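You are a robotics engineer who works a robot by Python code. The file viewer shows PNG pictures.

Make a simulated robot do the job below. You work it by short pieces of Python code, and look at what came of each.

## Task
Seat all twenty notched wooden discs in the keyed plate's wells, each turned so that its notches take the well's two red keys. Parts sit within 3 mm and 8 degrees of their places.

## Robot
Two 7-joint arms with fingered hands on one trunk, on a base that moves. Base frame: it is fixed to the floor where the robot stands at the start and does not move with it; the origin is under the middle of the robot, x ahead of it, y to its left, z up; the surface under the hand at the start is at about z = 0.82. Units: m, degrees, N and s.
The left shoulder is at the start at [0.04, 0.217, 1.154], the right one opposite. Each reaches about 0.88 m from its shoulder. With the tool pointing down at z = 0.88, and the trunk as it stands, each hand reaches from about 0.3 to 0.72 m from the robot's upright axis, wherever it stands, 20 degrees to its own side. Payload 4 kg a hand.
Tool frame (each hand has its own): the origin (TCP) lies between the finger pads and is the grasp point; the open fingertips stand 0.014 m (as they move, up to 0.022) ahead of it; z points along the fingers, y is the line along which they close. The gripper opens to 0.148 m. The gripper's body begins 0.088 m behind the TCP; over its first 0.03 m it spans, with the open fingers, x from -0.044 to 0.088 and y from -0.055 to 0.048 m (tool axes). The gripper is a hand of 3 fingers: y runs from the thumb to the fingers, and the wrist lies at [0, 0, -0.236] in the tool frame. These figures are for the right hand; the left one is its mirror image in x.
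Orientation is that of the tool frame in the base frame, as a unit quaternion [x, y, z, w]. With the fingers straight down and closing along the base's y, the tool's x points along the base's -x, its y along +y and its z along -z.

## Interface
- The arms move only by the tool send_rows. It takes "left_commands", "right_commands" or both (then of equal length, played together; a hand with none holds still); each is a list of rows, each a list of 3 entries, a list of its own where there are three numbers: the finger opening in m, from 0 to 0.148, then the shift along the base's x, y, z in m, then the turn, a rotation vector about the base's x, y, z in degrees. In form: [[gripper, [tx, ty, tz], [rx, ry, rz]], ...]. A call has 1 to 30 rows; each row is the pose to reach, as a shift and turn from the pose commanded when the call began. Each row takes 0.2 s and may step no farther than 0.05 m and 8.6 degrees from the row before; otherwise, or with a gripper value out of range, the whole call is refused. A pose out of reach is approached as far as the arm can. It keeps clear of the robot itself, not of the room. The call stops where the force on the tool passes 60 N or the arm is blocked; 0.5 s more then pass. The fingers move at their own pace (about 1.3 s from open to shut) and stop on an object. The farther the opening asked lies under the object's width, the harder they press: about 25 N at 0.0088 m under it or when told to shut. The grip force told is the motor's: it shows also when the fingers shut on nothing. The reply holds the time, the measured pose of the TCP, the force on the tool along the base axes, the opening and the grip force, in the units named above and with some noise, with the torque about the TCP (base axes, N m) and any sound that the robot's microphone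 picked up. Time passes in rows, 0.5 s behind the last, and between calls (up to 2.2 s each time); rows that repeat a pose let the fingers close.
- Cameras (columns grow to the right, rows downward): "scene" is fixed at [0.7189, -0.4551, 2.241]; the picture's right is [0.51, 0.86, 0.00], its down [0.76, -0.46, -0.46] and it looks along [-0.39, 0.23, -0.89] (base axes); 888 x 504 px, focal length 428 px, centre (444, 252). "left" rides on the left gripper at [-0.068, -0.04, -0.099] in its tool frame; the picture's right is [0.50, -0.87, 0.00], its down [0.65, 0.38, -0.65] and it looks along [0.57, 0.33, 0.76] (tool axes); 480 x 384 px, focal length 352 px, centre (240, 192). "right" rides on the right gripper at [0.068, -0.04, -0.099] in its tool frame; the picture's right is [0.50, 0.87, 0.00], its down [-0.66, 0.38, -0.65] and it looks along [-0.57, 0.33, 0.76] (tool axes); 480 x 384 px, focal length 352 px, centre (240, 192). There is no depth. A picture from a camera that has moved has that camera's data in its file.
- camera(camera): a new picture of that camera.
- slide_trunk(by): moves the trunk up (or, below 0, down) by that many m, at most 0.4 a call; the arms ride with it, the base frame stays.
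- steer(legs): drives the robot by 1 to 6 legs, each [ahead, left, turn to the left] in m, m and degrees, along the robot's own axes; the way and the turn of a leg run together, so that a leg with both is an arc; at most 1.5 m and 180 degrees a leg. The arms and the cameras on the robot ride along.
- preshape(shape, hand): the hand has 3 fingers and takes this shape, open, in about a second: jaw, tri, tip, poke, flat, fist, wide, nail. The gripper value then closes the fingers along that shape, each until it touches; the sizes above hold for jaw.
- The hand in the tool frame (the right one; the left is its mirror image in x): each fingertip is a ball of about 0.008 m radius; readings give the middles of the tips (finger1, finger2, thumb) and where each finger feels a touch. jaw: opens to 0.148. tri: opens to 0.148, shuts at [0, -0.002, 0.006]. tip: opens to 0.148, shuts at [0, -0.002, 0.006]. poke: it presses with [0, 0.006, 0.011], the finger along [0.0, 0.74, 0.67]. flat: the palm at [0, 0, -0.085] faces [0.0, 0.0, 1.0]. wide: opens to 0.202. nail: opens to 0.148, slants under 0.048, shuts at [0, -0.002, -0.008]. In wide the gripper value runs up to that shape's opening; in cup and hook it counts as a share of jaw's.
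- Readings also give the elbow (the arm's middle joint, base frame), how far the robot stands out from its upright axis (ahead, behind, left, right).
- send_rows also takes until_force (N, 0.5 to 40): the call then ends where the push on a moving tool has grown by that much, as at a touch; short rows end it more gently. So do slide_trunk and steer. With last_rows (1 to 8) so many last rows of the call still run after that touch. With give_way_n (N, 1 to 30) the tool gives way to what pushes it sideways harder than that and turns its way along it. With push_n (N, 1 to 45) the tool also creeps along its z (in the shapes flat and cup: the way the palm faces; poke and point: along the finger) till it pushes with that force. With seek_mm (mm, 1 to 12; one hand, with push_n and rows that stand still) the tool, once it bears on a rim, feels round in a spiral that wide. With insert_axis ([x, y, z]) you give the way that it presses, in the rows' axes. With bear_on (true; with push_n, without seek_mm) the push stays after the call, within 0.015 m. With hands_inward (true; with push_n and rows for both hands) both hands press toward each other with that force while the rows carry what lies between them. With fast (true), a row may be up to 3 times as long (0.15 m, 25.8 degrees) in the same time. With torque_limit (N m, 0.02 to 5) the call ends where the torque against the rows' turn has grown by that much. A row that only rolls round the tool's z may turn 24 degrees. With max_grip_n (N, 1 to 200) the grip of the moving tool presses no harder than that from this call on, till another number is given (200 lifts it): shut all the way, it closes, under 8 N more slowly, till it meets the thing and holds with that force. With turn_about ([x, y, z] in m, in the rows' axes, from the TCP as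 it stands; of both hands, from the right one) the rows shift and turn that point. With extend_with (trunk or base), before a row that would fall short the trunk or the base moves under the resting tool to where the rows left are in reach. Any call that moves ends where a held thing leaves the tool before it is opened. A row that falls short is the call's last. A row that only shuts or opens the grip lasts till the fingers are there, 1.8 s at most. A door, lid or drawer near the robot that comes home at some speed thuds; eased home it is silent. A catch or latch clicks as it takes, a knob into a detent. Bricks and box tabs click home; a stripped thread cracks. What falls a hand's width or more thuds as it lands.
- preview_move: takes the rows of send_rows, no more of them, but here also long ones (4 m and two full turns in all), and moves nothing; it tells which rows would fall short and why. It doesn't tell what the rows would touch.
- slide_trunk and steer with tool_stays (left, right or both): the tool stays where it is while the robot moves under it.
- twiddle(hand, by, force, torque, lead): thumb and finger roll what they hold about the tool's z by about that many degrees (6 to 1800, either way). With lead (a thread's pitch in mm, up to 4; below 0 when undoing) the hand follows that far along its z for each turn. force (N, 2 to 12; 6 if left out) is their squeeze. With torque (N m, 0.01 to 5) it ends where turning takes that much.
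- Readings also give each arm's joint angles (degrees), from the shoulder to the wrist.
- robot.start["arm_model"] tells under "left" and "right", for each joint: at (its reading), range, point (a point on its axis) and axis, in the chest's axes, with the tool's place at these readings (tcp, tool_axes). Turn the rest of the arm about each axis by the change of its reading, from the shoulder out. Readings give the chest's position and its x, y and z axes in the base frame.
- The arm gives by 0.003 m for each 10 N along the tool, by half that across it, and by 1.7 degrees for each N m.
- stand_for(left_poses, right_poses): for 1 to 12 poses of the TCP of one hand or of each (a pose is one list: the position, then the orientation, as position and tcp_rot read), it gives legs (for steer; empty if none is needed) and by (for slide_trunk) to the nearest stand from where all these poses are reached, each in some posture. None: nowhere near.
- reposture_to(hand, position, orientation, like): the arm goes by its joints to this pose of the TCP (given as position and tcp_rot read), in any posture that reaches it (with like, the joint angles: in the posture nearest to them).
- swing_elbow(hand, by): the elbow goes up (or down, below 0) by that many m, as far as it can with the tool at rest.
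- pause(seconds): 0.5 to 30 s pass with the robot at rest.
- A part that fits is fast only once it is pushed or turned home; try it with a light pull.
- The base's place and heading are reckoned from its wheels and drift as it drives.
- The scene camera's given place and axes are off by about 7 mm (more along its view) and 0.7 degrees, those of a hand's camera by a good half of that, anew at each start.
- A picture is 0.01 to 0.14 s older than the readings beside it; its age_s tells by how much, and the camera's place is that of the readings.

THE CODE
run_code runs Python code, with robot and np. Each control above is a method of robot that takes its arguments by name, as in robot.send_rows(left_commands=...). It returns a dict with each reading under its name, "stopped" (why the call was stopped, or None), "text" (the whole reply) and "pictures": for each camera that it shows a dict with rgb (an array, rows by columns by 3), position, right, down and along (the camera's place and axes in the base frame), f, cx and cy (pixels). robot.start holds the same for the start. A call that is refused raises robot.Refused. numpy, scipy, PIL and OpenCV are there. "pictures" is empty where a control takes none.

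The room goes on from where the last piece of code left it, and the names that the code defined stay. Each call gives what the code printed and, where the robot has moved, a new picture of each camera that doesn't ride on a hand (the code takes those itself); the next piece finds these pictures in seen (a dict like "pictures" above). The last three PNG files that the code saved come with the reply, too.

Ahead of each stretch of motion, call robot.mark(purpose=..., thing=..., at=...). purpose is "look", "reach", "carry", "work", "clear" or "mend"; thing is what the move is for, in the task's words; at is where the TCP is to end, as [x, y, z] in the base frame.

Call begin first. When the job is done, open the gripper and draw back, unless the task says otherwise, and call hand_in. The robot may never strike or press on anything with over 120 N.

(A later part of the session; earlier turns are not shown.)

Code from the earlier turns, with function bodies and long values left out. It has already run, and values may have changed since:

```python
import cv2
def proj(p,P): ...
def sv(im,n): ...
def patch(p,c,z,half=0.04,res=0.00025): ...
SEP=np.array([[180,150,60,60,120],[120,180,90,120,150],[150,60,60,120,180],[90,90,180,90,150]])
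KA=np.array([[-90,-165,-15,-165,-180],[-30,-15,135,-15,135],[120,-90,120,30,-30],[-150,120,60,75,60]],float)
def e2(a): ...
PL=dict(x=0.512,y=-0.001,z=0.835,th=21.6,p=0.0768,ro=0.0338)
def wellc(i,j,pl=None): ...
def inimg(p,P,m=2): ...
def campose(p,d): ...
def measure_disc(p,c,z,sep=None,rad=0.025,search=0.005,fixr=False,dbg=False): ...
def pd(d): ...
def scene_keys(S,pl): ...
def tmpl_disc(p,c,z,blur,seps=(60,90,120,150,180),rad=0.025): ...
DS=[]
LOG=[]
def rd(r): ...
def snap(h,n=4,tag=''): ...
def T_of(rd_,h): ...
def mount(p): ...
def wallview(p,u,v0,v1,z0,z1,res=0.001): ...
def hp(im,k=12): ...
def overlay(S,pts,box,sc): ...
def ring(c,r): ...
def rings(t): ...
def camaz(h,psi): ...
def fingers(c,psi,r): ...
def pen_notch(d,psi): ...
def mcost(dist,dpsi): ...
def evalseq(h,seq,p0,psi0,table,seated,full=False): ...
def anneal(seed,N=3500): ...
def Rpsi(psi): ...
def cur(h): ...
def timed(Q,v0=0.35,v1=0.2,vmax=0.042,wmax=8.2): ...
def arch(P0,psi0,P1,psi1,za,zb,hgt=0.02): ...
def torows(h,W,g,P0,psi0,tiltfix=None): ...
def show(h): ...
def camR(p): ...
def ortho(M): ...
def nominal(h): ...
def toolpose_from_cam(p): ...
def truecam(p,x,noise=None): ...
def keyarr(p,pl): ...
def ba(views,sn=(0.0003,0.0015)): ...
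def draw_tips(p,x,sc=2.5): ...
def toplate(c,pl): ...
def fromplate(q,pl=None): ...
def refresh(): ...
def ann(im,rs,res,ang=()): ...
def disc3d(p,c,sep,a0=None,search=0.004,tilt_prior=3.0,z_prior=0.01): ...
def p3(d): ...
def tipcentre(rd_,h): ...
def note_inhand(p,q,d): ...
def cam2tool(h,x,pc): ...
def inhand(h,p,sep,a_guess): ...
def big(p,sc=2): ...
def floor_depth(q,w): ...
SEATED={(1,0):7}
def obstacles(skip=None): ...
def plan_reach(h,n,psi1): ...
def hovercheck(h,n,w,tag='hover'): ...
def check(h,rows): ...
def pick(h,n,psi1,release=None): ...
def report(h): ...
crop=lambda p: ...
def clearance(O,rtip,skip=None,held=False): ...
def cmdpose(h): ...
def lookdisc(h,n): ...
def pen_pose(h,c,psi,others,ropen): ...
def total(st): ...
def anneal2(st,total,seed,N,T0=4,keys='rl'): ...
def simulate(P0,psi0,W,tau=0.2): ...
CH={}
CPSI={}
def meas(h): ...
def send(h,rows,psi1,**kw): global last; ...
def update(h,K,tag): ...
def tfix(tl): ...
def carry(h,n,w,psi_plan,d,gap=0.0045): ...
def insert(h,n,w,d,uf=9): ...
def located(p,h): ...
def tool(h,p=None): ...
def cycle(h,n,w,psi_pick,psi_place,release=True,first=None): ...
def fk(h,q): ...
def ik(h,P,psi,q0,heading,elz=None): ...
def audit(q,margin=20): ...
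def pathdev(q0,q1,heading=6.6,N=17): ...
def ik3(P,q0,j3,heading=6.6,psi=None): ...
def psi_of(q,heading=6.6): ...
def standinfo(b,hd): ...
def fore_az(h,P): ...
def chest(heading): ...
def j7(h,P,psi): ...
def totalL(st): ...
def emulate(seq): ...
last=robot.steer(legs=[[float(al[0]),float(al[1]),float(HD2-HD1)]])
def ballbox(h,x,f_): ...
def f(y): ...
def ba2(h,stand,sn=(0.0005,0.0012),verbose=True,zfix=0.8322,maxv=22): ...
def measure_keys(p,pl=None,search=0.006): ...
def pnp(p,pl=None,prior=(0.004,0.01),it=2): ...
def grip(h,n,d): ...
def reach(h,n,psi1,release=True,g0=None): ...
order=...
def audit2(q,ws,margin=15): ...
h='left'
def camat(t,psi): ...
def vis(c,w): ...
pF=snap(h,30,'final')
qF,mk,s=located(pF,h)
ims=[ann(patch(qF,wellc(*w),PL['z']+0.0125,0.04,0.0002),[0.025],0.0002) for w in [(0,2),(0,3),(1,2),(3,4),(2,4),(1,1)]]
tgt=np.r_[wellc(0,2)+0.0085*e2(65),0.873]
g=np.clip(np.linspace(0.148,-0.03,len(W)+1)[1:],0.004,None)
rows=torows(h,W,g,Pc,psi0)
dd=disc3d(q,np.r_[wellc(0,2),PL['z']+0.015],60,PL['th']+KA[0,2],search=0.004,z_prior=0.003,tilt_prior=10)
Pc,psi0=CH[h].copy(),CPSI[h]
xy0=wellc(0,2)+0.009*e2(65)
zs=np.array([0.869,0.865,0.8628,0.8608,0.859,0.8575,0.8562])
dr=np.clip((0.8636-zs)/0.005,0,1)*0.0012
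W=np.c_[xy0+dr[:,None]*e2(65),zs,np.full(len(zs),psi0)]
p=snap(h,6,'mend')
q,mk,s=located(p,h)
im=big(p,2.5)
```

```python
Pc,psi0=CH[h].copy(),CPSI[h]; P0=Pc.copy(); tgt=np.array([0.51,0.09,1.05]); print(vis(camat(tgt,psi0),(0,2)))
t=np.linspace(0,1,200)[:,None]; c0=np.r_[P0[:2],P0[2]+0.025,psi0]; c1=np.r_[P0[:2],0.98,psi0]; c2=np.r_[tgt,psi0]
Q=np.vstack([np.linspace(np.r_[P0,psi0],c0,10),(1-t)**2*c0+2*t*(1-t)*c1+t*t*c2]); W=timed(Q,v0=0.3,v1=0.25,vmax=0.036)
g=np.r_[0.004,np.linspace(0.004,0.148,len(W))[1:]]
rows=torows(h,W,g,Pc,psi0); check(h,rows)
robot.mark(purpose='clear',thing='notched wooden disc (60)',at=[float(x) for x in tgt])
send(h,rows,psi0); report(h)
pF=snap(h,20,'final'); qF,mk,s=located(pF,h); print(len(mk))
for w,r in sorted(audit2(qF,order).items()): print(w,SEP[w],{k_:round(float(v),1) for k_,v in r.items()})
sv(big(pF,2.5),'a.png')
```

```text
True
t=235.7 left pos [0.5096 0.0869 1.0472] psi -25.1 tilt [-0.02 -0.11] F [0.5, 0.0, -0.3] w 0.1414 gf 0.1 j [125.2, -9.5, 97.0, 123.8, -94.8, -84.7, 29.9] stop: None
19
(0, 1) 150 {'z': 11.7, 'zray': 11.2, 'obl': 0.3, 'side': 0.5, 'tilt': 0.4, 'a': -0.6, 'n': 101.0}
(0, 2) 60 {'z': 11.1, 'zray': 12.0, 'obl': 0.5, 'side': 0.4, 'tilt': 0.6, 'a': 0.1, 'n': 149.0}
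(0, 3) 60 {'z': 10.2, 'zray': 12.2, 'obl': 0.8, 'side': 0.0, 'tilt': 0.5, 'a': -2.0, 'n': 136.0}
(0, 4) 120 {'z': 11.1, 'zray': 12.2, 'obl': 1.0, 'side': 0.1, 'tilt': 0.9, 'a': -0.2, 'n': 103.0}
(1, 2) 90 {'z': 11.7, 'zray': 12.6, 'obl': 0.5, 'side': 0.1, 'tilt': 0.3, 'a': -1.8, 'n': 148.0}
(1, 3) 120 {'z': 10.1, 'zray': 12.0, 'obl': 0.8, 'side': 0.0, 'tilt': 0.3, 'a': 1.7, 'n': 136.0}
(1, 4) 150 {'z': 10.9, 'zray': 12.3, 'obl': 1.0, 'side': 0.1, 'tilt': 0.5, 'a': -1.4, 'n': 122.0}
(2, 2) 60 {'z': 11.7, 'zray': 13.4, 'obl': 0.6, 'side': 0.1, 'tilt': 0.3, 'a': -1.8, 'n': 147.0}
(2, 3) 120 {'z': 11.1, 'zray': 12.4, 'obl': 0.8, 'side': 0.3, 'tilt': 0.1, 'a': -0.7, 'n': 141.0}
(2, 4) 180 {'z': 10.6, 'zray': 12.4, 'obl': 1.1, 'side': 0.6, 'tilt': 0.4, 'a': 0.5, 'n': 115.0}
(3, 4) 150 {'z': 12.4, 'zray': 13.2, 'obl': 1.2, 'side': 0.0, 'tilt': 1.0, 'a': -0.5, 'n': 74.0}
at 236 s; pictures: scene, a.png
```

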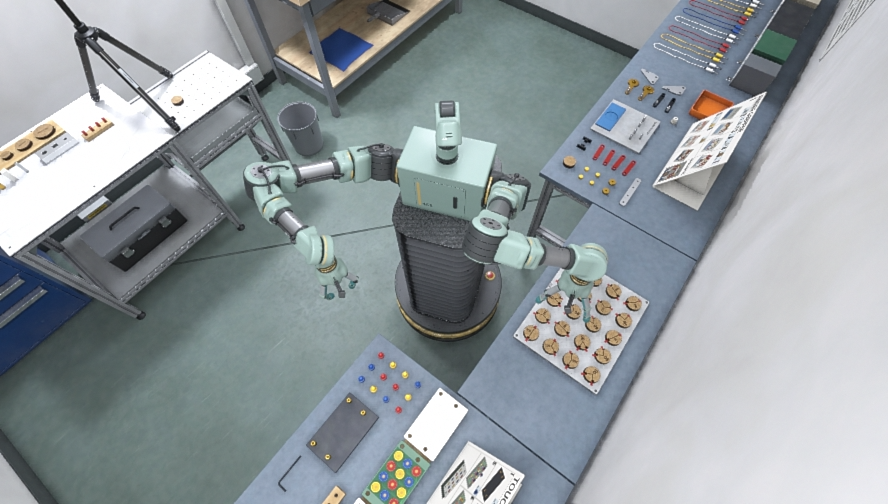

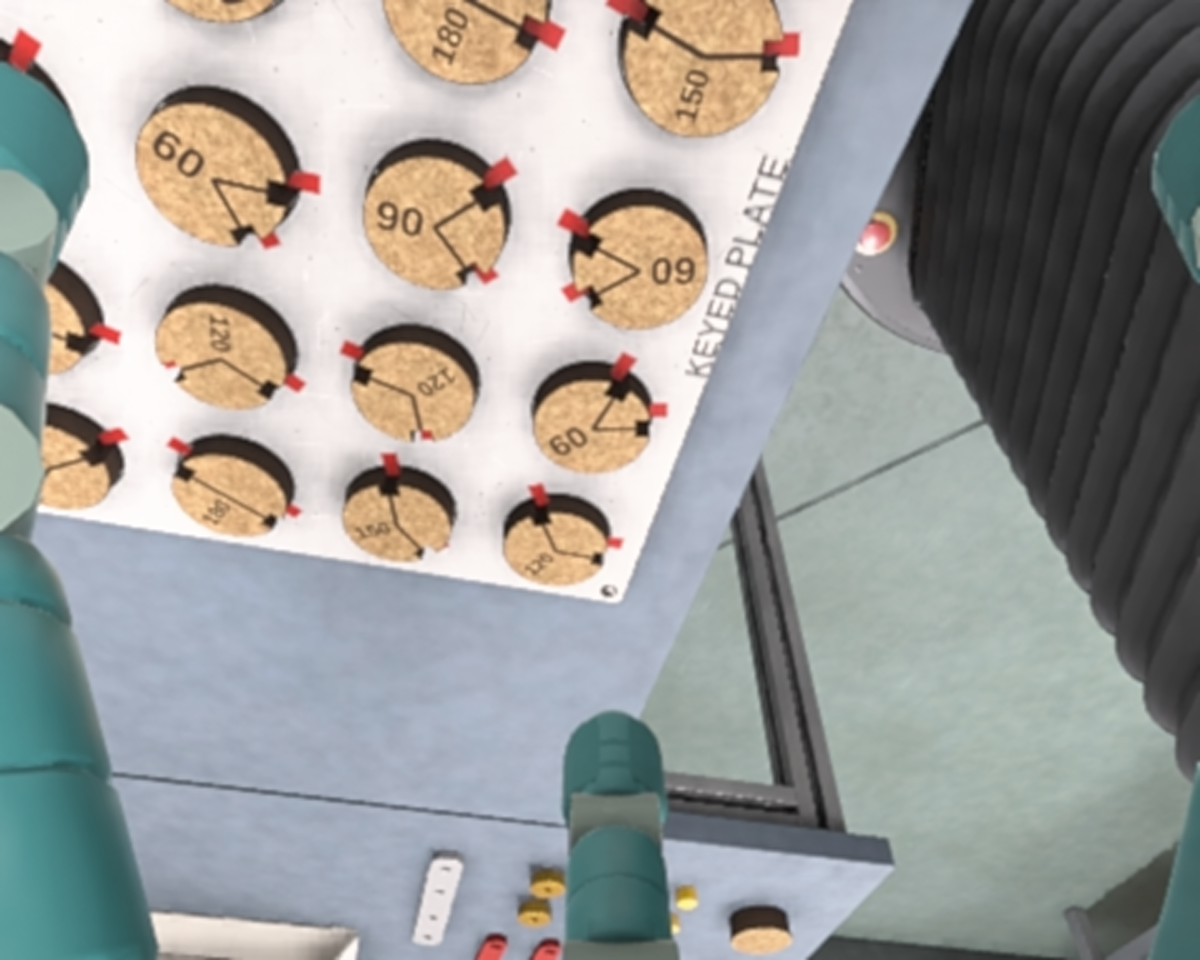

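Request:
hand_in()

```text
Handed in.
```

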